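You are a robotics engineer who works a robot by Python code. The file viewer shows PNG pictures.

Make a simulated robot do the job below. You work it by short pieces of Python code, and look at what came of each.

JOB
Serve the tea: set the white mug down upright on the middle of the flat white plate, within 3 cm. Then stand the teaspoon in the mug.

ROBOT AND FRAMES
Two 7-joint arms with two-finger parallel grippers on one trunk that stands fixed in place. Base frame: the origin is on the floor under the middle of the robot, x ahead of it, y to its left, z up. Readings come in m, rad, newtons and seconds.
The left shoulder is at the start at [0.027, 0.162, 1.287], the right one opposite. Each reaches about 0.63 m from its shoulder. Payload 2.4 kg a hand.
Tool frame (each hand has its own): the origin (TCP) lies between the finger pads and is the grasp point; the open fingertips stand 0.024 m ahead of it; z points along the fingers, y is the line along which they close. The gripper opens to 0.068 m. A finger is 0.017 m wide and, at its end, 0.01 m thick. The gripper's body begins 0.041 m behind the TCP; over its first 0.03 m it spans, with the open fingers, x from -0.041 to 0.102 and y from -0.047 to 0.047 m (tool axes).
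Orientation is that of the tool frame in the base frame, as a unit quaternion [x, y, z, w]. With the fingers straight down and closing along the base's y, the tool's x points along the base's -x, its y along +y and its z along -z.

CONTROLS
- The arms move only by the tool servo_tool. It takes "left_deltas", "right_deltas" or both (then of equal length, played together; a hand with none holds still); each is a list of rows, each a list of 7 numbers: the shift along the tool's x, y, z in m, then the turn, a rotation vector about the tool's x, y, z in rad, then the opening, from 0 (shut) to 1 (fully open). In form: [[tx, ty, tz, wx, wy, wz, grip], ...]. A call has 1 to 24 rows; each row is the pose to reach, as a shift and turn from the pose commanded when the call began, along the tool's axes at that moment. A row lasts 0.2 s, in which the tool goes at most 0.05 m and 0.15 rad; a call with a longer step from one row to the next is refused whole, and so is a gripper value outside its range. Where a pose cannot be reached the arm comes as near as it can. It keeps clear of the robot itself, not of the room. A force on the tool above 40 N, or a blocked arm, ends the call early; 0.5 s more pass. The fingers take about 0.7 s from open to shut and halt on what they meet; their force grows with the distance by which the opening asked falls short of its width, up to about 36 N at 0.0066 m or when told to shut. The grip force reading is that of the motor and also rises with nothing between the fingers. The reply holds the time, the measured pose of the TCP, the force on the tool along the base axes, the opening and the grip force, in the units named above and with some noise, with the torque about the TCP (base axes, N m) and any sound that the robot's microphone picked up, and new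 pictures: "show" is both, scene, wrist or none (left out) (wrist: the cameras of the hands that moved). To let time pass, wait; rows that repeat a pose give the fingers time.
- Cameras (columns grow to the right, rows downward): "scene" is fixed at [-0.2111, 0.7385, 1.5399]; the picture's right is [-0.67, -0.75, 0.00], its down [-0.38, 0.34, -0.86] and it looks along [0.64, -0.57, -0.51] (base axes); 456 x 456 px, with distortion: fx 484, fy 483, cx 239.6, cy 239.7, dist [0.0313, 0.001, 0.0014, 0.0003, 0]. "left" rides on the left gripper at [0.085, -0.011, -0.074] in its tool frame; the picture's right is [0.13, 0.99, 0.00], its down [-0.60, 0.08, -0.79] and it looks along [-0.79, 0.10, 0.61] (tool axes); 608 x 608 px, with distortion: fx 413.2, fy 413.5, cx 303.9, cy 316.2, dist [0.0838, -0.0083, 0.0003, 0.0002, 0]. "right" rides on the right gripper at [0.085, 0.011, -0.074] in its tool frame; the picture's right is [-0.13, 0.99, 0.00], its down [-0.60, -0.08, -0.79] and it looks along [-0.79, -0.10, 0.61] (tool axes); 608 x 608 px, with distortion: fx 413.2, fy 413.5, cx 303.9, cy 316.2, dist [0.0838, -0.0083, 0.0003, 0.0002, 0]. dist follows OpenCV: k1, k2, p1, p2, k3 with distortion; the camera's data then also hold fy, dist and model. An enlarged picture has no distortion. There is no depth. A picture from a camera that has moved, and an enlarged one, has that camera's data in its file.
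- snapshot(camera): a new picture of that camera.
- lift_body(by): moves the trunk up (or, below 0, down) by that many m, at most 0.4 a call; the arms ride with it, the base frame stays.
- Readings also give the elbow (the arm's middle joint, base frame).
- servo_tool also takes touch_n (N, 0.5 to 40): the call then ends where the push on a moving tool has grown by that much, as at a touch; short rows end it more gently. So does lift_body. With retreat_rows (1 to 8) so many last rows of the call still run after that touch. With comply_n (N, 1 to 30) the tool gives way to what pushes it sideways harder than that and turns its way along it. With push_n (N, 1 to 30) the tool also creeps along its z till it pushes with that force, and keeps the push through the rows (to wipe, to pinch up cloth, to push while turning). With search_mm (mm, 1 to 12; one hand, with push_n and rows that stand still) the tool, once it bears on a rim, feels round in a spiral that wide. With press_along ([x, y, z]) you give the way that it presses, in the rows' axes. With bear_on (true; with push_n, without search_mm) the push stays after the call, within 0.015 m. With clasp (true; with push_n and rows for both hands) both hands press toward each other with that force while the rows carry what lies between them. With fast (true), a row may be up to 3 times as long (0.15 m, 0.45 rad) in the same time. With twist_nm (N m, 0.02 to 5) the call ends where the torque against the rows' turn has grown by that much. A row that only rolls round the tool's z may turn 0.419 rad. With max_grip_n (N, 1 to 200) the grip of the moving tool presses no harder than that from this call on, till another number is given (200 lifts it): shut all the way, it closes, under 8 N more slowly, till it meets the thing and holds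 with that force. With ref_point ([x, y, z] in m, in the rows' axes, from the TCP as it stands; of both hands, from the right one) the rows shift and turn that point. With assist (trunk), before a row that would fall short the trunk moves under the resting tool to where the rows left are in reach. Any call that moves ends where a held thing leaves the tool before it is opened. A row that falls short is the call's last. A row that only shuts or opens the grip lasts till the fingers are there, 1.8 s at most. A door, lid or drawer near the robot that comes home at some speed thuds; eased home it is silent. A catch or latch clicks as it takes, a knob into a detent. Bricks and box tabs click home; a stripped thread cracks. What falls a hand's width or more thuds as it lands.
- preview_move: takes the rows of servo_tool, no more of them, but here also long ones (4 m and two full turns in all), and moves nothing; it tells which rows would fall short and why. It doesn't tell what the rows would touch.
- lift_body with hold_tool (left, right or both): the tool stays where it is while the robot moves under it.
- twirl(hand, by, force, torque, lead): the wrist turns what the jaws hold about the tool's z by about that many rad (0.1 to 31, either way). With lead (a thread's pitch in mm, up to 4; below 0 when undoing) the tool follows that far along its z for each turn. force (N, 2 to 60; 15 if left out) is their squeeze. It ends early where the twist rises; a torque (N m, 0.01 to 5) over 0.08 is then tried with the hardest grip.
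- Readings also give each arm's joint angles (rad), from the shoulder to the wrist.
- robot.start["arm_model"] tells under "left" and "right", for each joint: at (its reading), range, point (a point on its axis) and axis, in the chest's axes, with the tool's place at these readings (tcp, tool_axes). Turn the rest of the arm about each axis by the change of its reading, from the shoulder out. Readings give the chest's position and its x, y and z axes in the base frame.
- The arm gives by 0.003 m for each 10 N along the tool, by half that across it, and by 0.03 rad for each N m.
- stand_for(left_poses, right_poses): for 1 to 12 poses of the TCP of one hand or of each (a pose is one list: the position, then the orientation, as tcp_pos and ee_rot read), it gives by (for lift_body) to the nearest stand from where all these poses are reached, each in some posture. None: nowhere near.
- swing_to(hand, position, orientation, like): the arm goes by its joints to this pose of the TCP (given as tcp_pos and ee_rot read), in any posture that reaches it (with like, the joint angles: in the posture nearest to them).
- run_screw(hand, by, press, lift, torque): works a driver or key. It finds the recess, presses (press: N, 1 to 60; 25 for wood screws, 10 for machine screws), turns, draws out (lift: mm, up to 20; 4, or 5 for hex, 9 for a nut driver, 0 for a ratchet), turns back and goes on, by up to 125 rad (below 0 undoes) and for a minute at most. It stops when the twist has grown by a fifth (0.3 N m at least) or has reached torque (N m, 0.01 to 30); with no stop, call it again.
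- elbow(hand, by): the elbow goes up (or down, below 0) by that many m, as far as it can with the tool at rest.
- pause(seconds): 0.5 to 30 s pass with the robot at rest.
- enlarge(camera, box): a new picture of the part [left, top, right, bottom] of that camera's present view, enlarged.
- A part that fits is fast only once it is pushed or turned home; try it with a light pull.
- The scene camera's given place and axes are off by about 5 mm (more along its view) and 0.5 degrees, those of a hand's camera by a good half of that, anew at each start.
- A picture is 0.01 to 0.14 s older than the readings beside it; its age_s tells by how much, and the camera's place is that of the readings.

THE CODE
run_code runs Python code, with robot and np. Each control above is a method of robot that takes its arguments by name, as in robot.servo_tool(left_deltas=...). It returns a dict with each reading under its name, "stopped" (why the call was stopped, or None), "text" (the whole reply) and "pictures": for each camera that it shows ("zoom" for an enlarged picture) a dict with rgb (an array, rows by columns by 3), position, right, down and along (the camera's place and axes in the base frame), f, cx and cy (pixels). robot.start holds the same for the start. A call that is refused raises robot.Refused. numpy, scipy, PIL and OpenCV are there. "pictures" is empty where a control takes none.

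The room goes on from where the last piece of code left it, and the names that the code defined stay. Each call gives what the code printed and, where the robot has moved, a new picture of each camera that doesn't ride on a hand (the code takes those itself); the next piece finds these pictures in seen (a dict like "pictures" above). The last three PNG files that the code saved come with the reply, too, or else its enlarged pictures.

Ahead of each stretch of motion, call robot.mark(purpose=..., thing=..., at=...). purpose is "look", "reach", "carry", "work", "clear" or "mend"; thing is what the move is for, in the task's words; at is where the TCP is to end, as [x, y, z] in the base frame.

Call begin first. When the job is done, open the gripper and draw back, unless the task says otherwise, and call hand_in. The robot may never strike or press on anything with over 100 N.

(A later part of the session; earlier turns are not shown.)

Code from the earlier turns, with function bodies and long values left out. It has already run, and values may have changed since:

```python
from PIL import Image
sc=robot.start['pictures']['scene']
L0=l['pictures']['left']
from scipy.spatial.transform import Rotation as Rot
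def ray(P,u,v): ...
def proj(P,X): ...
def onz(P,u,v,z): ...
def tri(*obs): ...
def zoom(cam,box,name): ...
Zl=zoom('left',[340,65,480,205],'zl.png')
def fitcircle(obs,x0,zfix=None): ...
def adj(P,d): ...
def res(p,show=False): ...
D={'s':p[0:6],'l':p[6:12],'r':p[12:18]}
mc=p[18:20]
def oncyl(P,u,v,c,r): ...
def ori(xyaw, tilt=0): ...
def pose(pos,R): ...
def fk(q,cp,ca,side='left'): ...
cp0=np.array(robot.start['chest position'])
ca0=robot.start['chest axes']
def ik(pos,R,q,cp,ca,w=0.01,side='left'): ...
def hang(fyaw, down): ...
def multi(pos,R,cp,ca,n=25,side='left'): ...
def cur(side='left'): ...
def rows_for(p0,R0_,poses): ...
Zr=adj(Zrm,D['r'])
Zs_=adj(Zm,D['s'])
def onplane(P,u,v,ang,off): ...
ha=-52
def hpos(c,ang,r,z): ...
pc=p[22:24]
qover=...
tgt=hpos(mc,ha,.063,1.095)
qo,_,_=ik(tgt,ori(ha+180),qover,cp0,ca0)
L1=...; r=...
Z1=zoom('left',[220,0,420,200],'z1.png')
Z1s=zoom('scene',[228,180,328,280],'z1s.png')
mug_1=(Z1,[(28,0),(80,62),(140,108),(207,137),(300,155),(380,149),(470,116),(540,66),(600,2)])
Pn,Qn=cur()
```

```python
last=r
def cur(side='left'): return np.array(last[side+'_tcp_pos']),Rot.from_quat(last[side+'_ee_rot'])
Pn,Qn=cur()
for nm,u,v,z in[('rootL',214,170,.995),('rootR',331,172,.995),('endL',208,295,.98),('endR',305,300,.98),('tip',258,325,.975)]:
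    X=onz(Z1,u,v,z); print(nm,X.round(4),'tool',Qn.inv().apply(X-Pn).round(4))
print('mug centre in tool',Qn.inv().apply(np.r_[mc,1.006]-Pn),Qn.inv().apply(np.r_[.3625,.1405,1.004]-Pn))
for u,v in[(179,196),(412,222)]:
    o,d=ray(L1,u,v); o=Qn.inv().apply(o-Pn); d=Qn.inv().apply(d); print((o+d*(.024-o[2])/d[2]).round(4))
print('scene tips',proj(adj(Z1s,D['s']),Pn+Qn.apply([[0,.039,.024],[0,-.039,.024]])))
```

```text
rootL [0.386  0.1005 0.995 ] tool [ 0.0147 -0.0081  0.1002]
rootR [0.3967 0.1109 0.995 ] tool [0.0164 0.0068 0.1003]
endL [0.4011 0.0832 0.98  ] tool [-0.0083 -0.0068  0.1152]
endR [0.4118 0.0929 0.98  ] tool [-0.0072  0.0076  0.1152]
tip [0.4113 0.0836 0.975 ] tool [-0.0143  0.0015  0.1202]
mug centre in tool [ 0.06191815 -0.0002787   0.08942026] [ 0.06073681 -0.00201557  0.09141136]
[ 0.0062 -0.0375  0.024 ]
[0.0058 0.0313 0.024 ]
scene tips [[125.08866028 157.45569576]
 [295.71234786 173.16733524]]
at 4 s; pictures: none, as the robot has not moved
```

```python
from scipy.spatial.transform import Slerp
def ease(n): 
    t=np.arange(1,n+1)/n; return 0.5-0.5*np.cos(np.pi*t)
def show(r):
    for k in('stopped','clock','left_tcp_pos','left_ee_rot','left_wrist_force','left_ft_torque','left_grip_width','left_gripper_force','left_joint angles','left_elbow'): print(k,r.get(k))
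    print(r['text'].splitlines()[0] if not r['text'].startswith('clock') else '', r['text'].splitlines()[-1])
def line(p0,R0_,p1,R1,g0,g1,n):
    sl=Slerp([0,1],Rot.concatenate([R0_,R1]))
    return [(p0+(np.array(p1)-p0)*s,sl(min(1,s)),g0+(g1-g0)*s) for s in ease(n)]
Pn,Qn=cur(); ha=-50
G=Pn+Qn.apply([-.003,.0028,0]); G[2]=.976; RG=ori(ha+180); print(G)
rows=rows_for(Pn,Qn,line(Pn,Qn,G,RG,1,.55,7))
print(robot.preview_move(left_deltas=rows)['text'])
robot.mark(purpose='reach',thing='white mug',at=[float(v) for v in G])
last=robot.servo_tool(left_deltas=rows,show='wrist'); show(last)
L2=last['pictures']['left']; Image.fromarray(L2['rgb']).save('l2.png')
```

```text
[0.40545224 0.09275242 0.976     ]
every row is in reach
stopped None
clock 5.8
left_tcp_pos [0.4045, 0.092, 0.9741]
left_ee_rot [0.42, 0.907, -0.002, 0.0]
left_wrist_force [0.0, 0.1, 0.8]
left_ft_torque [0.0, -0.01, -0.01]
left_grip_width 0.037
left_gripper_force 0.1
left_joint angles [1.319, 0.408, -1.726, 1.237, 1.403, -1.234, 0.009]
left_elbow [0.2479, 0.2337, 1.2227]
 chest axes: [[0.9994, 0.0, -0.035], [0.0, 1.0, -0.0007], [0.035, 0.0007, 0.9994]]
at 6 s; pictures: scene, l2.png
```

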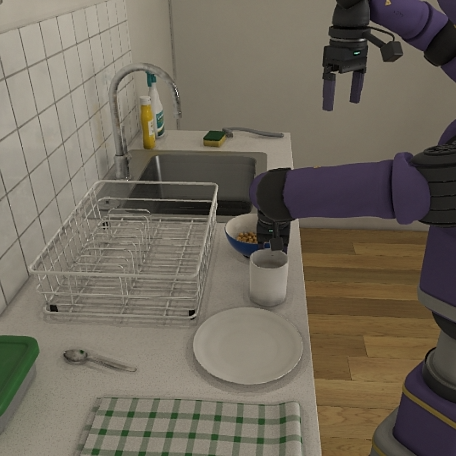

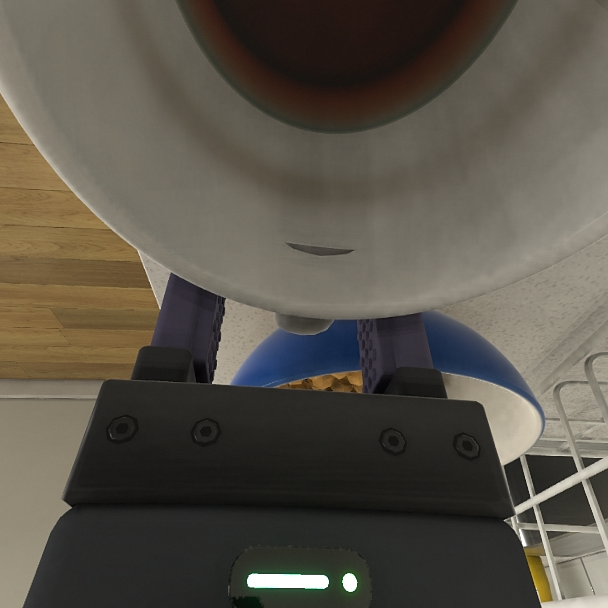

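```python
last=robot.servo_tool(left_deltas=[[0,.002,0,0,0,0,.4],[0,.002,0,0,0,0,0]],show='wrist'); show(last)
L3=last['pictures']['left']; Image.fromarray(L3['rgb']).save('l3.png')
```

```text
stopped None
clock 6.4
left_tcp_pos [0.4048, 0.0924, 0.9754]
left_ee_rot [0.421, 0.907, -0.002, -0.001]
left_wrist_force [-0.7, -0.2, 0.5]
left_ft_torque [-0.01, 0.01, -0.05]
left_grip_width 0.0139
left_gripper_force 35.7
left_joint angles [1.321, 0.41, -1.724, 1.23, 1.407, -1.237, 0.0]
left_elbow [0.2483, 0.2327, 1.2178]
 chest axes: [[0.9994, 0.0, -0.035], [0.0, 1.0, -0.0006], [0.035, 0.0006, 0.9994]]
at 6 s; pictures: scene, l3.png
```

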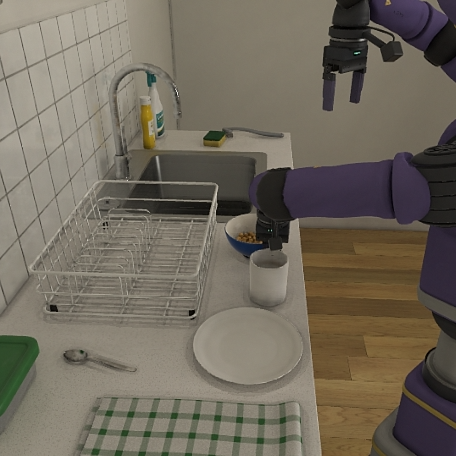

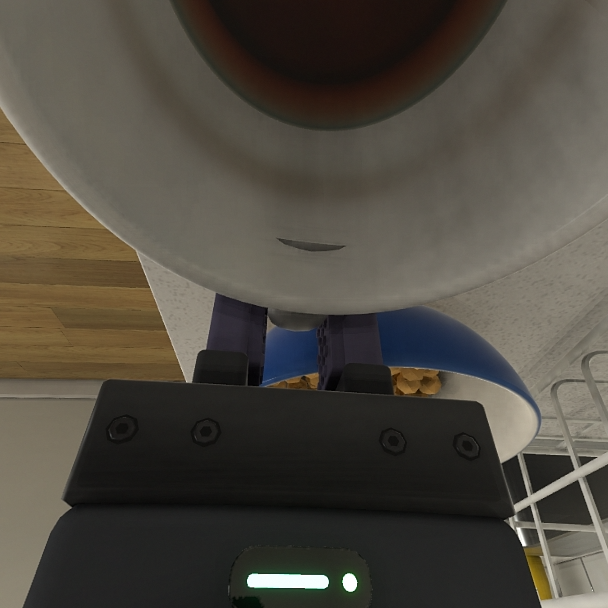

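```python
Pg,Qg=cur()
off=np.array([.3628,.1415])-Pg[:2]
TP=np.r_[pc-off,Pg[2]+.006]; print(off,TP)
robot.mark(purpose='carry',thing='white mug',at=[float(v) for v in TP])
last=robot.servo_tool(left_deltas=rows_for(Pg,Qg,line(Pg,Qg,Pg+[0,0,.048],Qg,0,0,5)),show='wrist'); show(last)
L4=last['pictures']['left']; Image.fromarray(L4['rgb']).save('l4.png')
Z4=zoom('scene',[190,200,330,340],'z4.png')
```

```text
[-0.042   0.0491] [0.31436995 0.23433805 0.9814    ]
stopped None
clock 7.8
left_tcp_pos [0.4094, 0.0937, 1.0264]
left_ee_rot [0.421, 0.907, -0.003, 0.003]
left_wrist_force [0.0, 0.5, -4.0]
left_ft_torque [-0.18, -0.16, -0.01]
left_grip_width 0.0139
left_gripper_force 36.3
left_joint angles [1.419, 0.469, -1.67, 1.353, 1.449, -1.349, 0.037]
left_elbow [0.248, 0.2501, 1.244]
 chest axes: [[0.9994, 0.0, -0.0354], [0.0, 1.0, -0.0009], [0.0354, 0.0009, 0.9994]]
at 8 s; pictures: scene, l4.png, z4.png
```

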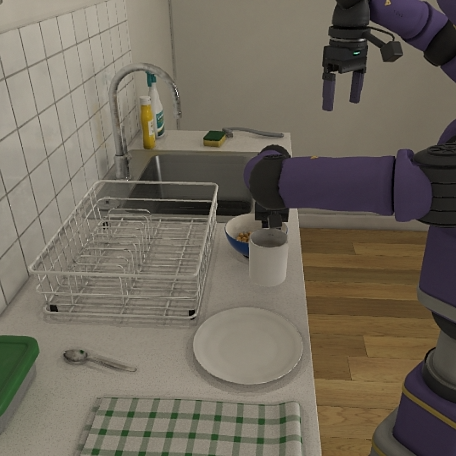

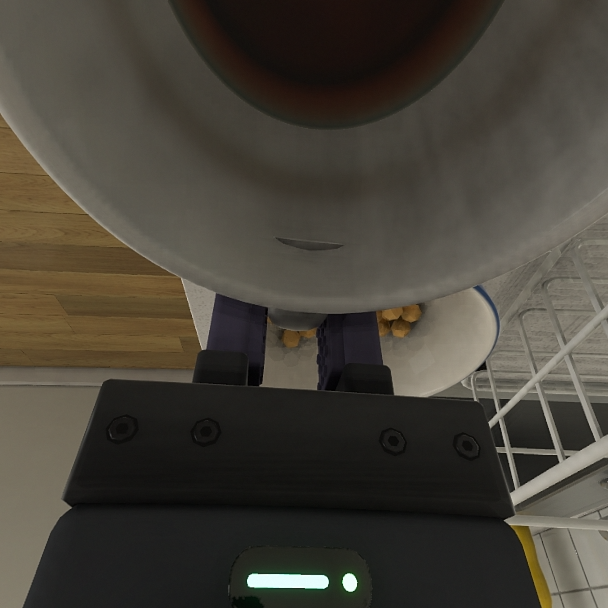

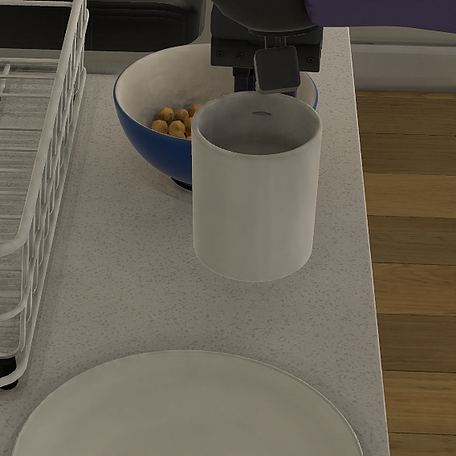

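```python
C=G+RG.apply([0,.002,0])+[0,0,.048]  # commanded pose
n=12; t=np.arange(1,n+1)/n
sxy=0.5-0.5*np.cos(np.pi*np.clip(t/0.9,0,1)); sz=0.5-0.5*np.cos(np.pi*np.clip((t-.55)/.45,0,1))
zend=.976+.022
poses=[(np.r_[C[:2]+(TP[:2]-C[:2])*a,C[2]+(zend-C[2])*b],RG,0) for a,b in zip(sxy,sz)]
rows=rows_for(C,RG,poses); pv=robot.preview_move(left_deltas=rows)['text']; print(pv)
if pv.startswith('every'):
    last=robot.servo_tool(left_deltas=rows); show(last)
    if not last['stopped']:
        last=robot.servo_tool(left_deltas=[[0,0,.003*(i+1),0,0,0,0] for i in range(9)],touch_n=2.5,show='wrist'); show(last); print(last['text'][:300])
        Image.fromarray(last['pictures']['left']['rgb']).save('l5.png')
Z5=zoom('scene',[180,260,320,400],'z5.png')
```

```text
every row is in reach
stopped None
clock 10.4
left_tcp_pos [0.3156, 0.234, 0.998]
left_ee_rot [0.421, 0.907, -0.003, 0.003]
left_wrist_force [-0.6, 0.7, -3.9]
left_ft_torque [-0.18, -0.17, 0.03]
left_grip_width 0.0139
left_gripper_force 35.4
left_joint angles [1.33, 1.107, -1.747, 1.871, 1.319, -1.204, -0.047]
left_elbow [0.15, 0.3648, 1.2508]
 chest axes: [[0.9994, -0.0001, -0.0344], [0.0, 1.0, -0.002], [0.0344, 0.002, 0.9994]]
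stopped stopped in row 7 (left hand): the force on the tool changed by as much as was asked; the commanded pose now lies on the row's line, as far along as the tool got
clock 12.3
left_tcp_pos [0.3142, 0.2331, 0.9813]
left_ee_rot [0.421, 0.907, -0.003, 0.002]
left_wrist_force [0.9, -0.7, -3.8]
left_ft_torque [-0.1, -0.12, 0.0]
left_grip_width 0.0139
left_gripper_force 36.0
left_joint angles [1.292, 1.086, -1.756, 1.84, 1.292, -1.168, -0.045]
left_elbow [0.1521, 0.3632, 1.2407]
 stopped in row 7 (left hand): the force on the tool changed by as much as was asked; the commanded pose now lies on the row's line, as far along as the tool got
clock: 12.3
left_tcp_pos: [0.3142, 0.2331, 0.9813]
left_ee_rot: [0.421, 0.907, -0.003, 0.002]
left_wrist_force: [0.9, -0.7, -3.8]
left_ft_torque: [-0.1, -0.12, 0.0]
left_grip_width: 0.0139
left_gripper_force: 36.0
left_joint angles: [1.292, 1.086, -1.756, 1.84, 1.292, -1.168, -0.045]
left_elbow: [0.
at 12 s; pictures: scene, l5.png, z5.png
```

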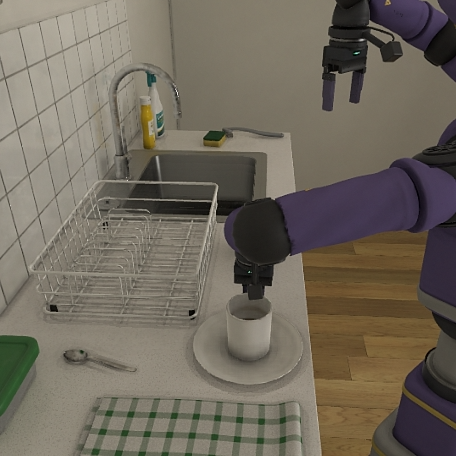

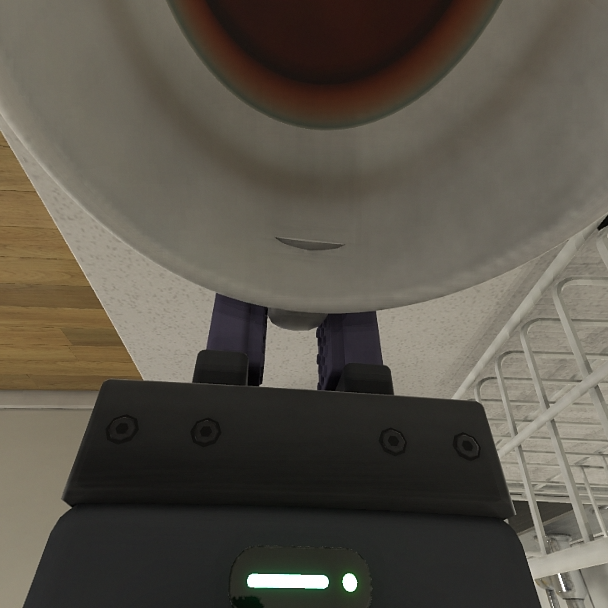

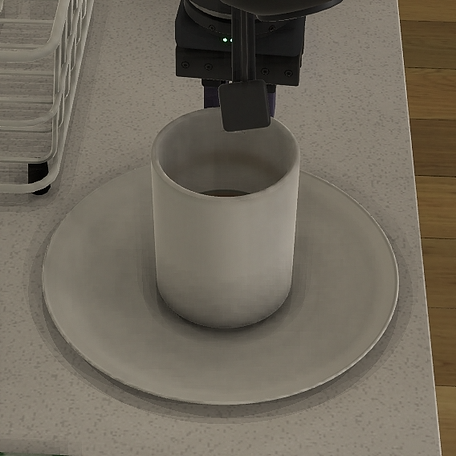

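```python
Z5a=adj(Z5,D['s'])
print('plate',fitcircle([(Z5a,[(42,270),(55,228),(95,190),(140,170),(310,174),(360,205),(392,248),(399,288),(385,332),(340,377),(280,400),(220,405),(140,390),(80,350),(50,305)])],[.27,.28,.93,.1],zfix=.9296))
print('rim',fitcircle([(Z5a,[(150,150),(160,127),(190,110),(290,130),(301,157),(285,183),(255,198),(222,201),(180,190),(158,172)])],[.27,.28,1.01,.04],zfix=1.0115))
print('green box',onz(adj(sc,D['s']),38,345,.96))
cp1=np.array(last['chest position']); ca1=last['chest axes']; qn=np.array(last['left_joint angles'])
SE=np.array([.3615,.4626,.914]); SN=np.array([.4384,.5144,.923]); ST=np.array([.4808,.5417,.916])
sd=(ST-SE); sd[2]=0; sd/=np.linalg.norm(sd); syaw=np.degrees(np.arctan2(sd[1],sd[0])); print(syaw)
for tilt in(10,14):
  RS=ori(syaw+180,tilt); gp=SE+sd*.022; gp[2]=.912; TS=gp-RS.apply([0,0,.0225]); print('tilt',tilt,TS)
  for by in(-.17,-.2):
    q=qn.copy(); print('by',by)
    for nm,pos,R,b in[('up',[.314,.233,1.07],RG,0),('mid',[.33,.35,1.15],ori(175,5),0),('hov',TS+[0,0,.06-by],RS,0),('sp',TS,RS,by),('spup',TS+[-.01,-.01,.08],RS,by),('t1',[.31,.39,1.12],hang(245,72),by),('hang',[.268,.275,1.16],hang(275,38),by),('in',[.268,.275,1.05],hang(275,38),by)]:
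        q,e1,e2=ik(np.array(pos),R,q,cp1+[0,0,b],ca1); print(nm,q.round(2),round(e1,4),round(e2,3),'elbow',fk(q,cp1+[0,0,b],ca1)[2][3].round(2))
```

```text
plate (array([0.27162323, 0.28333728, 0.93000096, 0.09919457]), array([ 0.7,  1.7,  0.7, -0.8,  0.2, -0.3, -0.4, -0.5, -0.2,  1. ,  0.9,
        0.3,  0.1, -1.8, -1.5]))
rim (array([0.27195313, 0.28165153, 1.00920802, 0.04032611]), array([-0.2,  0.4,  0.3, -0.4, -0. , -0.2,  0.5,  0.4, -0.3, -0.6]))
green box [0.48001368 0.57761336 0.96      ]
33.545745968457105
tilt 10 [0.37657945 0.47259819 0.93415817]
by -0.17
up [ 1.49  1.18 -1.66  1.97  1.46 -1.42 -0.07] 0.0 0.0 elbow [0.14 0.37 1.27]
mid [ 1.71  1.39 -1.58  1.69  1.58 -1.58  0.22] 0.0 0.0 elbow [0.1  0.39 1.29]
hov [ 1.76  1.15 -1.63  0.87  1.51 -1.51  0.3 ] 0.0 0.0 elbow [0.15 0.37 1.3 ]
sp [ 1.57  1.16 -1.63  0.89  1.56 -1.33  0.32] 0.0 0.0 elbow [0.15 0.37 1.11]
spup [ 1.85  1.21 -1.66  1.01  1.5  -1.58  0.37] 0.0 0.0 elbow [0.13 0.38 1.14]
t1 [ 2.52  0.98 -2.5   0.87  2.24 -1.99  0.92] 0.0001 0.001 elbow [0.13 0.35 1.22]
hang [ 2.45  1.48 -1.88  1.56  2.56 -1.77  2.11] 0.0 0.0 elbow [0.07 0.4  1.15]
in [ 2.13  1.65 -1.91  1.75  2.45 -1.54  1.84] 0.0 0.0 elbow [0.04 0.4  1.11]
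by -0.2
up [ 1.49  1.18 -1.66  1.97  1.46 -1.42 -0.07] 0.0 0.0 elbow [0.14 0.37 1.27]
mid [ 1.71  1.39 -1.58  1.69  1.58 -1.58  0.22] 0.0 0.0 elbow [0.1  0.39 1.29]
hov [ 1.86  1.12 -1.66  0.81  1.51 -1.59  0.27] 0.0 0.0 elbow [0.15 0.37 1.32]
sp [ 1.69  1.17 -1.67  0.89  1.56 -1.41  0.31] 0.0 0.0 elbow [0.15 0.37 1.09]
spup [ 1.98  1.17 -1.74  0.95  1.53 -1.64  0.34] 0.0 0.0 elbow [0.14 0.37 1.13]
t1 [ 2.6   0.95 -2.55  0.87  2.27 -1.99  0.94] 0.0081 0.054 elbow [0.13 0.35 1.2 ]
hang [ 2.51  1.4  -1.87  1.47  2.6  -1.82  2.16] 0.0 0.0 elbow [0.08 0.39 1.13]
in [ 2.2   1.62 -1.87  1.72  2.47 -1.61  1.92] 0.0 0.0 elbow [0.04 0.4  1.09]
tilt 14 [0.37529914 0.47174931 0.93383165]
by -0.17
up [ 1.49  1.18 -1.66  1.97  1.46 -1.42 -0.07] 0.0 0.0 elbow [0.14 0.37 1.27]
mid [ 1.71  1.39 -1.58  1.69  1.58 -1.58  0.22] 0.0 0.0 elbow [0.1  0.39 1.29]
hov [ 1.74  1.23 -1.6   1.03  1.47 -1.46  0.38] 0.0 0.0 elbow [0.13 0.38 1.3 ]
sp [ 1.56  1.24 -1.61  1.04  1.51 -1.27  0.4 ] 0.0 0.0 elbow [0.13 0.38 1.11]
spup [ 1.81  1.28 -1.59  1.15  1.45 -1.53  0.44] 0.0 0.0 elbow [0.12 0.38 1.14]
t1 [ 2.52  0.98 -2.5   0.87  2.24 -1.99  0.92] 0.0001 0.001 elbow [0.13 0.35 1.22]
hang [ 2.45  1.48 -1.88  1.56  2.56 -1.77  2.11] 0.0 0.0 elbow [0.07 0.4  1.15]
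in [ 2.13  1.65 -1.91  1.75  2.45 -1.54  1.84] 0.0 0.0 elbow [0.04 0.4  1.11]
by -0.2
up [ 1.49  1.18 -1.66  1.97  1.46 -1.42 -0.07] 0.0 0.0 elbow [0.14 0.37 1.27]
mid [ 1.71  1.39 -1.58  1.69  1.58 -1.58  0.22] 0.0 0.0 elbow [0.1  0.39 1.29]
hov [ 1.85  1.2  -1.62  0.98  1.46 -1.54  0.35] 0.0 0.0 elbow [0.14 0.38 1.31]
sp [ 1.67  1.24 -1.64  1.04  1.5  -1.35  0.39] 0.0 0.0 elbow [0.13 0.38 1.09]
spup [ 1.95  1.25 -1.67  1.09  1.46 -1.6   0.41] 0.0 0.0 elbow [0.13 0.38 1.12]
t1 [ 2.6   0.95 -2.55  0.87  2.27 -1.99  0.94] 0.0081 0.054 elbow [0.13 0.35 1.2 ]
hang [ 2.51  1.4  -1.87  1.47  2.6  -1.82  2.16] 0.0 0.0 elbow [0.08 0.39 1.13]
in [ 2.2   1.62 -1.87  1.72  2.47 -1.61  1.92] 0.0 0.0 elbow [0.04 0.4  1.09]
at 12 s; pictures: none, as the robot has not moved
```

```python
from scipy.interpolate import PchipInterpolator, CubicSpline
from scipy.spatial.transform import RotationSpline
def path(ws,n,ts=None):
    ps=np.array([w[0] for w in ws],float); Rs=Rot.concatenate([w[1] for w in ws]); gs=np.array([w[2] for w in ws],float)
    if ts is None:
        d=[max(np.linalg.norm(ps[i+1]-ps[i])/.05,(Rs[i].inv()*Rs[i+1]).magnitude()/.15) for i in range(len(ws)-1)]
        ts=np.r_[0,np.cumsum(d)]
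    ts=np.array(ts,float)/ts[-1]
    v=np.minimum(1,np.minimum((np.arange(n)+.6)/2.2,(n-np.arange(n)-.4)/2.6)); s=np.cumsum(v)/v.sum(); s[-1]=1
    P=PchipInterpolator(ts,ps)(s); rv=PchipInterpolator(ts,(Rs[0].inv()*Rs).as_rotvec())(s); g=np.interp(s,ts,gs)
    return [(P[i],Rs[0]*Rot.from_rotvec(rv[i]),float(g[i])) for i in range(n)]
def steps(p0,R0_,poses):
    a=[(p0,R0_,0)]+poses
    return max(np.linalg.norm(a[i+1][0]-a[i][0]) for i in range(len(poses))),max((a[i][1].inv()*a[i+1][1]).magnitude() for i in range(len(poses)))
tilt=12; BY=-.14
RS=ori(syaw+180,tilt); gp=SE+sd*.022; gp[2]=.912; TS=gp-RS.apply([0,0,.0225])
C=np.r_[TP[:2],.981]
robot.mark(purpose='clear',thing='white mug',at=[float(C[0]),float(C[1]),1.06])
last=robot.servo_tool(left_deltas=[[0,0,.001,0,0,0,.17],[0,0,.001,0,0,0,.5],[0,0,.001,0,0,0,.5]]); show(last)
C=C-[0,0,.001]
HOV=TS+[0,0,.065-BY]
poses=path([(C,RG,.5),(C+[0.002,-.002,.075],RG,.5),(np.array([.325,.31,1.115]),ori(160,4),.5),(HOV,RS,.5)],16)
print(steps(C,RG,poses)); print(np.array([p for p,_,_ in poses]).round(3))
rows=rows_for(C,RG,poses); print(robot.preview_move(left_deltas=rows)['text'])
```

```text
stopped None
clock 13.2
left_tcp_pos [0.3139, 0.2327, 0.9806]
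left_ee_rot [0.421, 0.907, -0.004, 0.001]
left_wrist_force [0.0, -0.4, -0.3]
left_ft_torque [0.01, 0.0, 0.01]
left_grip_width 0.0339
left_gripper_force 0.0
left_joint angles [1.288, 1.084, -1.756, 1.833, 1.295, -1.164, -0.051]
left_elbow [0.1559, 0.3593, 1.2405]
 chest axes: [[0.9994, 0.0, -0.0341], [0.0, 1.0, -0.0017], [0.0341, 0.0017, 0.9994]]
(np.float64(0.03377285110492506), 0.16098016689701275)
[[0.315 0.234 0.993]
 [0.315 0.233 1.027]
 [0.317 0.233 1.059]
 [0.318 0.242 1.078]
 [0.32  0.261 1.094]
 [0.322 0.285 1.106]
 [0.325 0.307 1.114]
 [0.328 0.327 1.119]
 [0.332 0.347 1.124]
 [0.338 0.367 1.129]
 [0.344 0.388 1.132]
 [0.351 0.409 1.135]
 [0.359 0.431 1.137]
 [0.368 0.453 1.139]
 [0.374 0.467 1.139]
 [0.376 0.472 1.139]]
every row is in reach
at 13 s; pictures: scene
```

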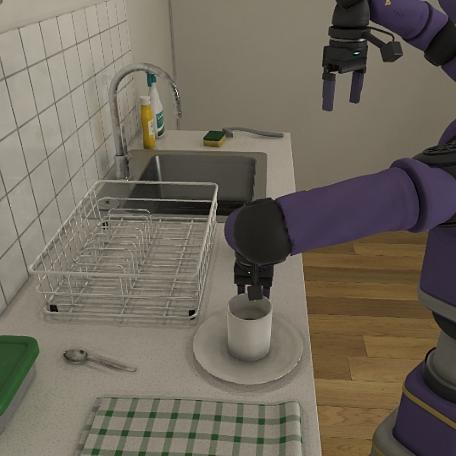

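```python
poses=path([(C,RG,.5),(C+[0.002,-.002,.075],RG,.5),(np.array([.325,.31,1.115]),ori(160,4),.5),(HOV,RS,.5)],18)
print(steps(C,RG,poses))
last=robot.servo_tool(left_deltas=rows_for(C,RG,poses[:3])) if False else last
robot.mark(purpose='reach',thing='teaspoon',at=[float(v) for v in TS])
last=robot.servo_tool(left_deltas=rows_for(C,RG,poses),show='wrist'); show(last)
L6=last['pictures']['left']; Image.fromarray(L6['rgb']).save('l6.png')
Z6=robot.enlarge(camera='left',box=[210,0,410,200])['pictures']['zoom']; Image.fromarray(Z6['rgb']).save('z6.png')
if not last['stopped']:
    last=robot.lift_body(by=BY); print(last['text'])
    L7=robot.snapshot(camera='left')['pictures']['left']; Image.fromarray(L7['rgb']).save('l7.png')
```

```text
(np.float64(0.031248479550411507), 0.14153831025759755)
stopped None
clock 17.8
left_tcp_pos [0.3754, 0.4722, 1.1392]
left_ee_rot [-0.288, 0.952, 0.028, 0.098]
left_wrist_force [-1.1, 0.0, -0.3]
left_ft_torque [0.0, 0.01, -0.01]
left_grip_width 0.0339
left_gripper_force 0.1
left_joint angles [1.541, 1.23, -1.426, 1.021, 1.435, -1.44, 0.377]
left_elbow [0.1298, 0.3829, 1.2936]
 chest axes: [[0.9995, -0.0001, -0.0325], [0.0, 1.0, -0.0026], [0.0325, 0.0026, 0.9995]]
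clock: 20.0
left_tcp_pos: [0.3762, 0.471, 1.0008]
left_ee_rot: [-0.287, 0.952, 0.028, 0.099]
left_wrist_force: [0.4, -1.0, 0.3]
left_ft_torque: [0.0, -0.04, -0.04]
left_grip_width: 0.0339
left_gripper_force: 0.1
left_joint angles: [1.105, 1.208, -0.679, 1.119, 1.157, -1.621, 0.361]
left_elbow: [0.1363, 0.3815, 1.1178]
right_tcp_pos: [0.3276, 0.0083, 1.1827]
right_ee_rot: [0.0, 1.0, -0.002, 0.0]
right_wrist_force: [0.0, -0.1, 0.3]
right_ft_torque: [0.02, 0.02, -0.02]
right_grip_width: 0.0681
right_gripper_force: 0.1
right_joint angles: [2.019, 0.19, -1.225, 1.428, -1.237, 2.011, -1.763]
right_elbow: [0.2582, -0.1832, 1.2515]
trunk travel left (down, up): [-0.367, 0.482]
chest position: [0.0236, 0.003, 1.1557]
chest axes: [[0.9966, -0.0002, -0.082], [0.0, 1.0, -0.0025], [0.082, 0.0025, 0.9966]]
at 20 s; pictures: scene, l6.png, z6.png, l7.png
```

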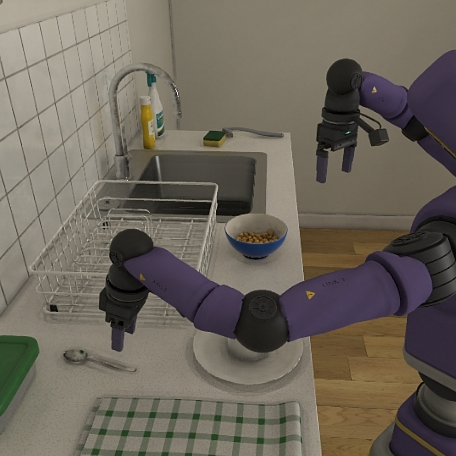

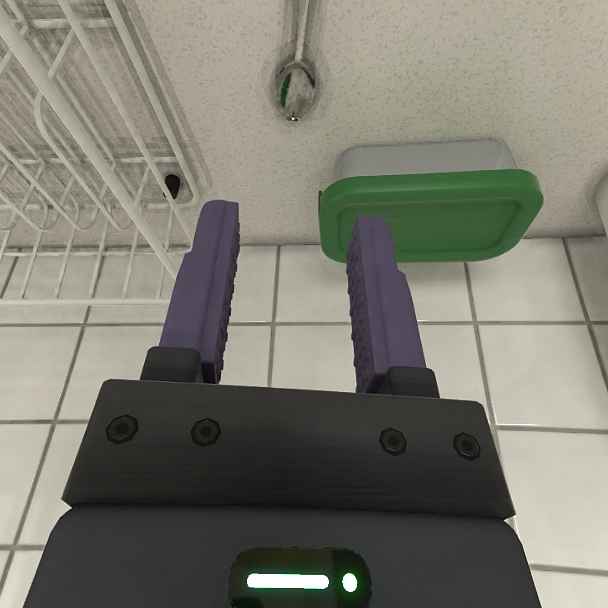

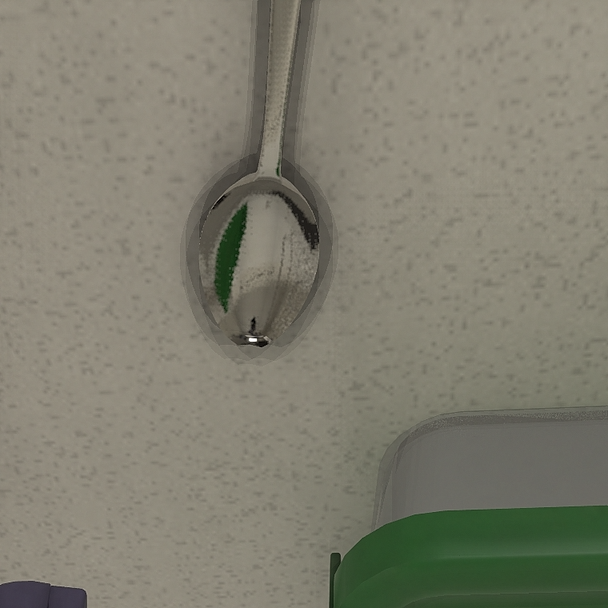

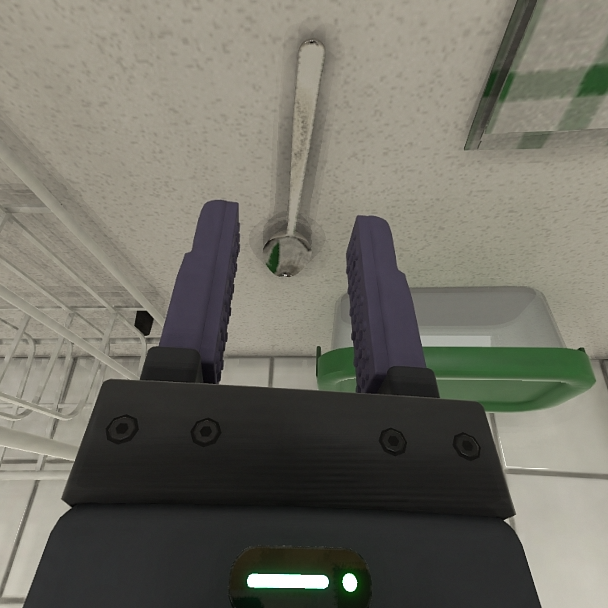

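```python
Z7=zoom('left',[170,25,430,285],'z7.png')
Z7s=zoom('scene',[55,305,145,395],'z7s.png')
```

```text
at 20 s; pictures: z7.png, z7s.png
```

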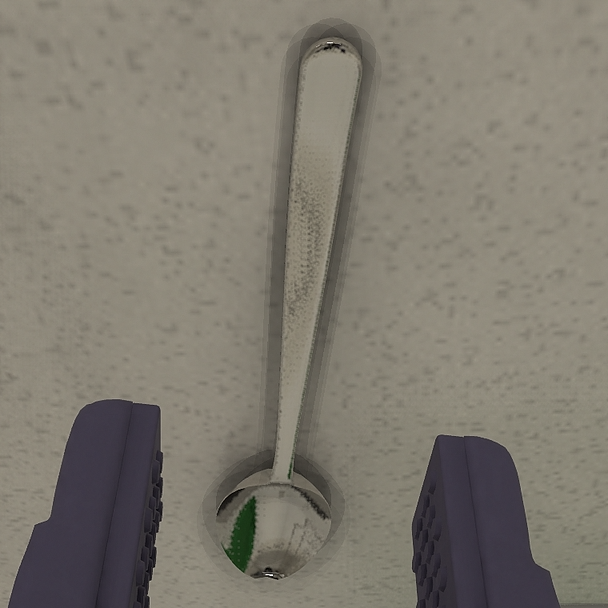

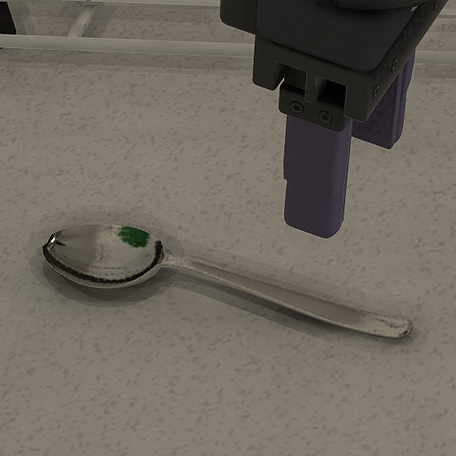

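```python
Pn,Qn=cur(); Za=adj(Z7s,D['s'])
print('scene tips',proj(Za,Pn+Qn.apply([[0,.022,.024],[0,-.022,.024],[.0085,.027,.024],[-.0085,.027,.024]])).round(0))
for u,v in[(160,405),(437,435)]:
    o,d=ray(Z7,u,v); o=Qn.inv().apply(o-Pn); d=Qn.inv().apply(d); print('tip',(o+d*(.024-o[2])/d[2]).round(4))
for nm,obs in[('end',[(Z7,332,38),(Za,413,327)]),('end L0',[(Z7,332,38),(Zl,238,71)]),('neck',[(Z7,282,478),(Za,163,258)]),('neck 6',[(Z7,282,478),(Z6,269,176)]),('tip',[(Z7,267,578),(Za,42,248)]),('tip 6',[(Z7,267,578),(Z6,253,347)]),('towel',[(L7,465,150),(L0,478,79)])]:
    X,e=tri(*obs); print(nm,X.round(4),np.round(e,4),'tool',Qn.inv().apply(X-Pn).round(4))
for z in(.913,.916):
  for u,v in[(332,38),(296,110),(355,115),(289,200),(339,205)]:
    X=onz(Z7,u,v,z); print(z,X.round(4),Qn.inv().apply(X-Pn).round(4))
# height profile of the handle from the scene view on the spoon's vertical plane
nrm=np.array([-sd[1],sd[0],0])
for u,v in[(410,331),(390,337),(360,331),(330,321),(280,303),(230,284),(180,266)]:
    o,d=ray(Za,u,v); w=.005 if u>300 else .003; t=(w-(o-SE)@nrm)/(d@nrm); X=o+t*d; print(round((X-SE)@sd,4),round(X[2],4))
```

```text
scene tips [[303. 220.]
 [364. 132.]
 [320. 239.]
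 [272. 222.]]
tip [ 0.0094 -0.0182  0.024 ]
tip [0.0093 0.0161 0.024 ]
end [0.3634 0.4626 0.9142] [0.0014 0.0014] tool [0.0327 0.0004 0.0816]
end L0 [0.3603 0.4606 0.9223] [0.0007 0.0007] tool [0.0346 0.0004 0.0729]
neck [0.4382 0.5148 0.924 ] [0.0001 0.0001] tool [-0.0586  0.0025  0.0907]
neck 6 [0.4459 0.5195 0.9172] [0.0009 0.0009] tool [-0.0659  0.0022  0.0992]
tip [0.4776 0.5423 0.9195] [0.0011 0.0011] tool [-0.1047  0.0037  0.105 ]
tip 6 [0.4835 0.5454 0.9167] [0.0006 0.0006] tool [-0.1106  0.003   0.1091]
towel [0.3544 0.5402 0.9143] [0.0009 0.0009] tool [-0.002   0.07    0.0885]
0.913 [0.3654 0.464  0.913 ] [0.0306 0.0004 0.0833]
0.913 [0.3771 0.4671 0.913 ] [ 0.0193 -0.0035  0.0857]
0.913 [0.3717 0.4744 0.913 ] [0.0199 0.0056 0.0855]
0.913 [0.39   0.4764 0.913 ] [ 0.0038 -0.0028  0.0889]
0.913 [0.3851 0.4833 0.913 ] [0.0041 0.0056 0.0888]
0.916 [0.364  0.4628 0.916 ] [0.0317 0.0002 0.08  ]
0.916 [0.3755 0.4659 0.916 ] [ 0.0207 -0.0036  0.0823]
0.916 [0.3701 0.473  0.916 ] [0.0212 0.0053 0.0822]
0.916 [0.3881 0.475  0.916 ] [ 0.0055 -0.003   0.0855]
0.916 [0.3833 0.4817 0.916 ] [0.0058 0.0053 0.0854]
-0.0018 0.918
0.0062 0.913
0.0174 0.9129
0.0284 0.9147
0.0481 0.9161
0.0666 0.9204
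0.0852 0.9241
at 20 s; pictures: none, as the robot has not moved
```

```python
tilt=8; syaw=34.8; sd=np.array([np.cos(np.radians(syaw)),np.sin(np.radians(syaw)),0]); nrm=np.array([-sd[1],sd[0],0])
SE2=np.array([.3640,.4630,.912])+nrm*.001
RS=ori(syaw+180,tilt); gp=SE2+sd*.023; TS=gp-RS.apply([0,0,.024]); print(TS, Qn.inv().apply(gp-Pn))
robot.mark(purpose='reach',thing='teaspoon',at=[float(v) for v in TS])
C=TS+[0,0,.009]
last=robot.servo_tool(left_deltas=rows_for(Pn,Qn,line(Pn,Qn,C,RS,.5,.38,5)),show='wrist'); show(last)
L8=last['pictures']['left']; Image.fromarray(L8['rgb']).save('l8.png')
Z8=zoom('left',[200,100,400,300],'z8.png')
Z8s=zoom('scene',[70,320,145,395],'z8s.png')
```

```text
[0.37957295 0.47504129 0.93576643] [0.00997217 0.00189165 0.08862953]
stopped None
clock 21.7
left_tcp_pos [0.3793, 0.4756, 0.943]
left_ee_rot [-0.299, 0.952, 0.021, 0.066]
left_wrist_force [-0.5, -0.1, -0.3]
left_ft_torque [-0.01, 0.05, 0.01]
left_grip_width 0.0299
left_gripper_force 0.0
left_joint angles [1.058, 1.096, -0.705, 0.906, 1.126, -1.52, 0.284]
left_elbow [0.154, 0.3662, 1.1007]
 chest axes: [[0.9966, -0.0002, -0.0823], [0.0, 1.0, -0.0025], [0.0823, 0.0025, 0.9966]]
at 22 s; pictures: scene, l8.png, z8.png, z8s.png
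```

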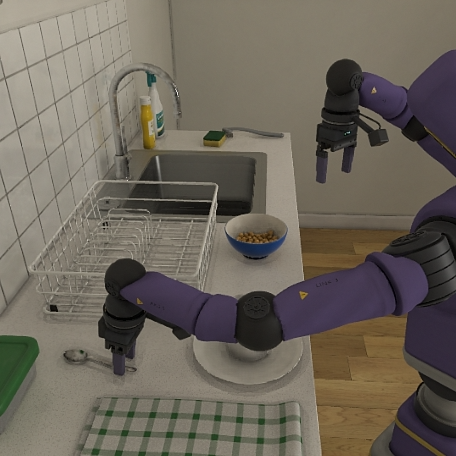

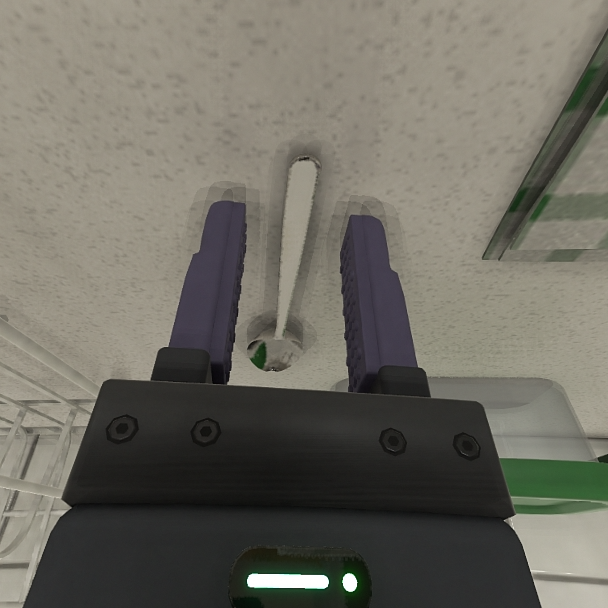

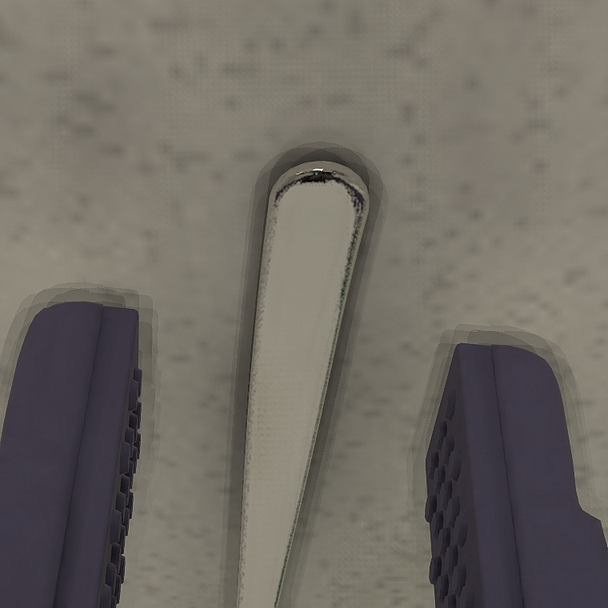

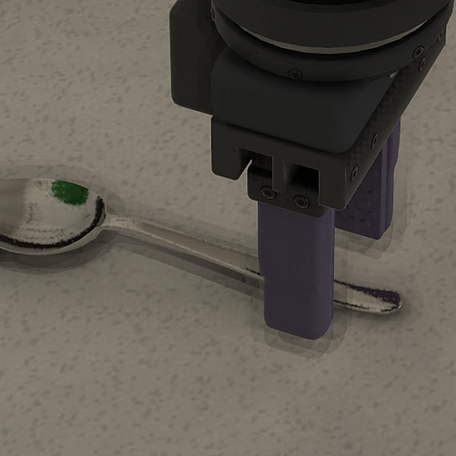

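```python
dn=RS.inv().apply([0,0,-1.])
last=robot.servo_tool(left_deltas=[[float(v) for v in dn*.0015*(i+1)]+[0,0,0,.38] for i in range(10)],touch_n=3); show(last)
if last['stopped']:
    last=robot.servo_tool(left_deltas=[[0,0,0,0,0,0,0],[0,0,0,0,0,0,0]],max_grip_n=20,show='wrist'); show(last)
    Image.fromarray(last['pictures']['left']['rgb']).save('l9.png')
    Z9=zoom('left',[200,100,400,300],'z9.png')
    Z9s=zoom('scene',[60,315,145,400],'z9s.png')
```

```text
stopped stopped in row 8 (left hand): the force on the tool changed by as much as was asked; the commanded pose now lies on the row's line, as far along as the tool got
clock 23.8
left_tcp_pos [0.3799, 0.4757, 0.9349]
left_ee_rot [-0.298, 0.952, 0.021, 0.065]
left_wrist_force [0.3, -0.5, 1.1]
left_ft_torque [-0.01, 0.02, 0.0]
left_grip_width 0.0259
left_gripper_force 0.1
left_joint angles [1.04, 1.087, -0.703, 0.892, 1.126, -1.499, 0.278]
left_elbow [0.1535, 0.363, 1.1024]
 stopped in row 8 (left hand): the force on the tool changed by as much as was asked; the commanded pose now lies on the row's line, as far along as the tool got
stopped None
clock 25.3
left_tcp_pos [0.3794, 0.4758, 0.935]
left_ee_rot [-0.3, 0.951, 0.022, 0.066]
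left_wrist_force [0.1, -0.5, -0.4]
left_ft_torque [0.0, 0.03, -0.01]
left_grip_width 0.0084
left_gripper_force 24.8
left_joint angles [1.04, 1.087, -0.703, 0.895, 1.124, -1.501, 0.284]
left_elbow [0.1535, 0.363, 1.1024]
 chest axes: [[0.9966, -0.0002, -0.0822], [0.0, 1.0, -0.0024], [0.0822, 0.0024, 0.9966]]
at 25 s; pictures: scene, l9.png, z9.png, z9s.png
```

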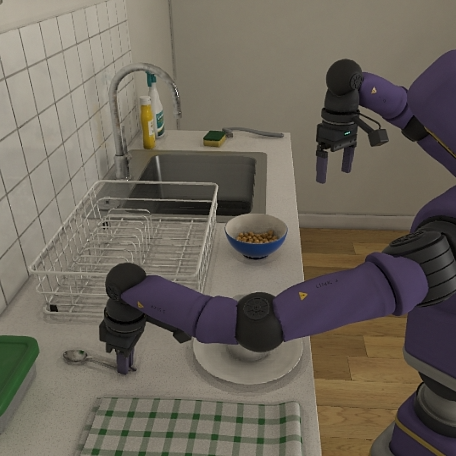

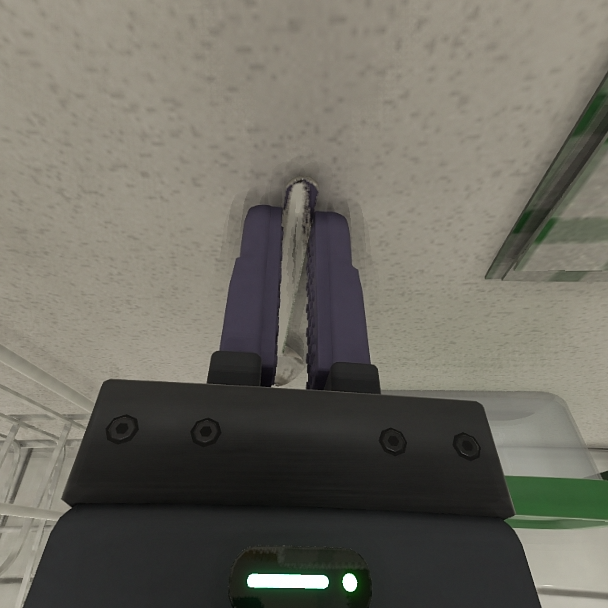

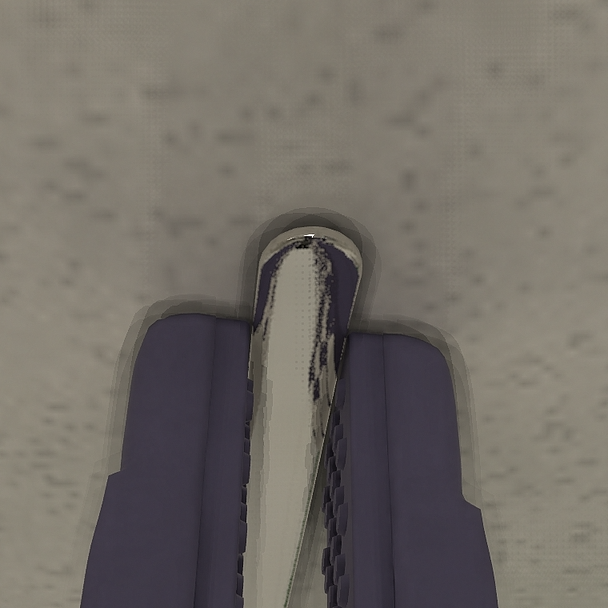

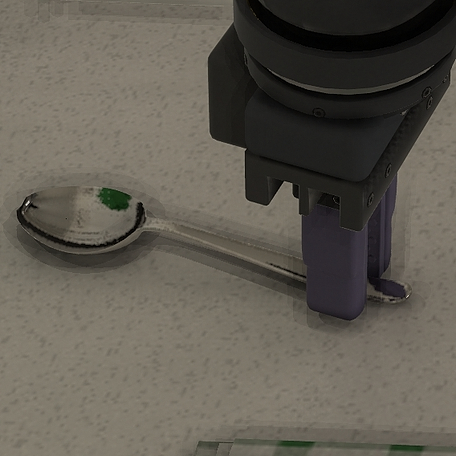

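```python
Pg,Qg=cur()
Za=adj(Z9s,D['s']); print(onz(Za,17,212,.917),onz(Za,411,291,.914))
tip_t=Qg.inv().apply(onz(Za,17,212,.917)-Pg); end_t=Qg.inv().apply(onz(Za,411,291,.914)-Pg); print(tip_t,end_t)
tip_t=np.array([tip_t[0],0,tip_t[2]])
MC=np.array([.272,.282]); cp2=np.array(last['chest position']); ca2=last['chest axes']; qn=np.array(last['left_joint angles'])
C=np.array([TS[0],TS[1],.935])
def plan(fy,down,n=22):
    RH=hang(fy,down); b=-np.array([np.cos(np.radians(fy)),np.sin(np.radians(fy))])
    tipH=np.r_[MC+b*.014,1.035]; PH=tipH-RH.apply(tip_t)
    ws=[(C,RS,0),(C+[-.008,-.008,.055],RS,0),(np.array([.31,.40,1.07]),hang(215+(fy-215)*.42,80),0),(np.array([.275,.32,1.14]),hang(215+(fy-215)*.8,53),0),(PH,RH,0)]
    return path(ws,n),PH,RH
for fy,down in[(275,32),(285,32),(265,32)]:
    poses,PH,RH=plan(fy,down); print(fy,down,PH.round(3),steps(C,RS,poses),'lean',np.degrees(np.arccos(-RH.apply((tip_t-end_t)/np.linalg.norm(tip_t-end_t))[2])))
    print(robot.preview_move(left_deltas=rows_for(C,RS,poses))['text'])
poses,PH,RH=plan(275,32); q=qn.copy()
for p_,R_,g in poses:
    q,e1,e2=ik(p_,R_,q,cp2,ca2); T=p_+R_.apply(tip_t)
    print(p_.round(3),'tip',T.round(3),'dmug',round(np.linalg.norm(T[:2]-MC),3),q.round(2),round(e1,4))
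```

```text
[0.47748918 0.54263479 0.917     ] [0.36247422 0.46175434 0.914     ]
[-0.11503611 -0.00160704  0.03429998] [ 0.02462456 -0.0018347   0.01774901]
275 32 [0.274 0.264 1.151] (np.float64(0.025648000038369295), 0.1155219059365474) lean 25.25182677915455
every row is in reach
285 32 [0.277 0.265 1.151] (np.float64(0.02579485434225819), 0.12363979734895231) lean 25.25182677915458
every row is in reach
265 32 [0.27  0.264 1.151] (np.float64(0.02525247189193381), 0.10807253230883078) lean 25.25182677915458
every row is in reach
[0.379 0.474 0.944] tip [0.476 0.542 0.926] dmug 0.331 [ 1.12  1.08 -0.79  0.85  1.15 -1.5   0.27] 0.0
[0.376 0.472 0.967] tip [0.474 0.539 0.949] dmug 0.327 [ 1.2   1.14 -0.88  0.92  1.21 -1.54  0.31] 0.0
[0.371 0.467 0.992] tip [0.469 0.534 0.974] dmug 0.32 [ 1.3   1.2  -1.    1.01  1.28 -1.58  0.37] 0.0
[0.364 0.459 1.009] tip [0.459 0.529 0.989] dmug 0.31 [ 1.43  1.25 -1.15  1.09  1.36 -1.61  0.44] 0.0
[0.353 0.449 1.023] tip [0.444 0.524 0.999] dmug 0.297 [ 1.58  1.29 -1.32  1.16  1.44 -1.66  0.55] 0.0
[0.342 0.438 1.036] tip [0.424 0.519 1.005] dmug 0.282 [ 1.77  1.32 -1.53  1.21  1.54 -1.71  0.67] 0.0
[0.33  0.425 1.047] tip [0.403 0.512 1.008] dmug 0.265 [ 1.98  1.33 -1.74  1.26  1.64 -1.75  0.8 ] 0.0
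[0.319 0.413 1.058] tip [0.382 0.504 1.012] dmug 0.247 [ 2.14  1.34 -1.91  1.29  1.73 -1.8   0.93] 0.0
[0.31  0.401 1.069] tip [0.364 0.494 1.016] dmug 0.231 [ 2.26  1.34 -2.01  1.32  1.81 -1.84  1.04] 0.0
[0.304 0.39  1.081] tip [0.35  0.483 1.022] dmug 0.216 [ 2.35  1.34 -2.08  1.33  1.88 -1.89  1.13] 0.0
[0.297 0.378 1.093] tip [0.336 0.471 1.027] dmug 0.199 [ 2.41  1.34 -2.11  1.35  1.96 -1.92  1.23] 0.0
[0.29  0.367 1.105] tip [0.322 0.457 1.033] dmug 0.182 [ 2.46  1.35 -2.13  1.36  2.04 -1.96  1.33] 0.0
[0.285 0.355 1.117] tip [0.31  0.442 1.038] dmug 0.165 [ 2.5   1.37 -2.12  1.38  2.11 -1.98  1.43] 0.0
[0.28  0.344 1.127] tip [0.299 0.426 1.042] dmug 0.147 [ 2.5   1.39 -2.08  1.41  2.19 -1.99  1.54] 0.0
[0.277 0.332 1.135] tip [0.29  0.409 1.044] dmug 0.129 [ 2.48  1.42 -2.03  1.44  2.26 -1.98  1.64] 0.0
[0.275 0.321 1.14 ] tip [0.284 0.392 1.043] dmug 0.11 [ 2.43  1.45 -1.96  1.47  2.32 -1.95  1.74] 0.0
[0.275 0.309 1.143] tip [0.279 0.373 1.042] dmug 0.092 [ 2.36  1.47 -1.88  1.51  2.38 -1.91  1.82] 0.0
[0.274 0.297 1.146] tip [0.276 0.354 1.041] dmug 0.072 [ 2.28  1.51 -1.79  1.55  2.43 -1.85  1.88] 0.0
[0.274 0.286 1.149] tip [0.273 0.334 1.039] dmug 0.052 [ 2.2   1.54 -1.71  1.61  2.49 -1.77  1.94] 0.0
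[0.274 0.274 1.15 ] tip [0.271 0.314 1.037] dmug 0.032 [ 2.13  1.58 -1.66  1.67  2.54 -1.68  1.97] 0.0
[0.274 0.267 1.151] tip [0.271 0.301 1.036] dmug 0.019 [ 2.1   1.61 -1.65  1.71  2.58 -1.62  1.98] 0.0
[0.274 0.264 1.151] tip [0.271 0.296 1.035] dmug 0.014 [ 2.09  1.62 -1.64  1.72  2.59 -1.6   1.98] 0.0
at 25 s; pictures: scene
```

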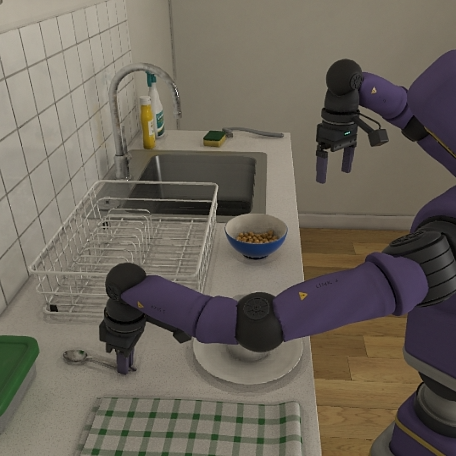

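```python
poses,PH,RH=plan(275,32,20); print(steps(C,RS,poses))
robot.mark(purpose='carry',thing='teaspoon',at=[float(PH[0]),float(PH[1]),float(PH[2]-.11)])
last=robot.servo_tool(left_deltas=rows_for(C,RS,poses),show='wrist'); show(last)
L10=last['pictures']['left']; Image.fromarray(L10['rgb']).save('l10.png')
Z10s=zoom('scene',[170,190,350,370],'z10s.png')
```

```text
(np.float64(0.026833246581676674), 0.1293881142045005)
stopped None
clock 29.7
left_tcp_pos [0.2726, 0.2636, 1.1517]
left_ee_rot [0.645, -0.59, 0.357, 0.328]
left_wrist_force [0.5, 0.2, -0.4]
left_ft_torque [-0.01, 0.0, 0.03]
left_grip_width 0.0084
left_gripper_force 24.8
left_joint angles [2.264, 1.637, -1.789, 1.758, 2.581, -1.602, 2.019]
left_elbow [0.0498, 0.4044, 1.1569]
 chest axes: [[0.9967, -0.0002, -0.0814], [0.0, 1.0, -0.0023], [0.0814, 0.0023, 0.9967]]
at 30 s; pictures: scene, l10.png, z10s.png
```

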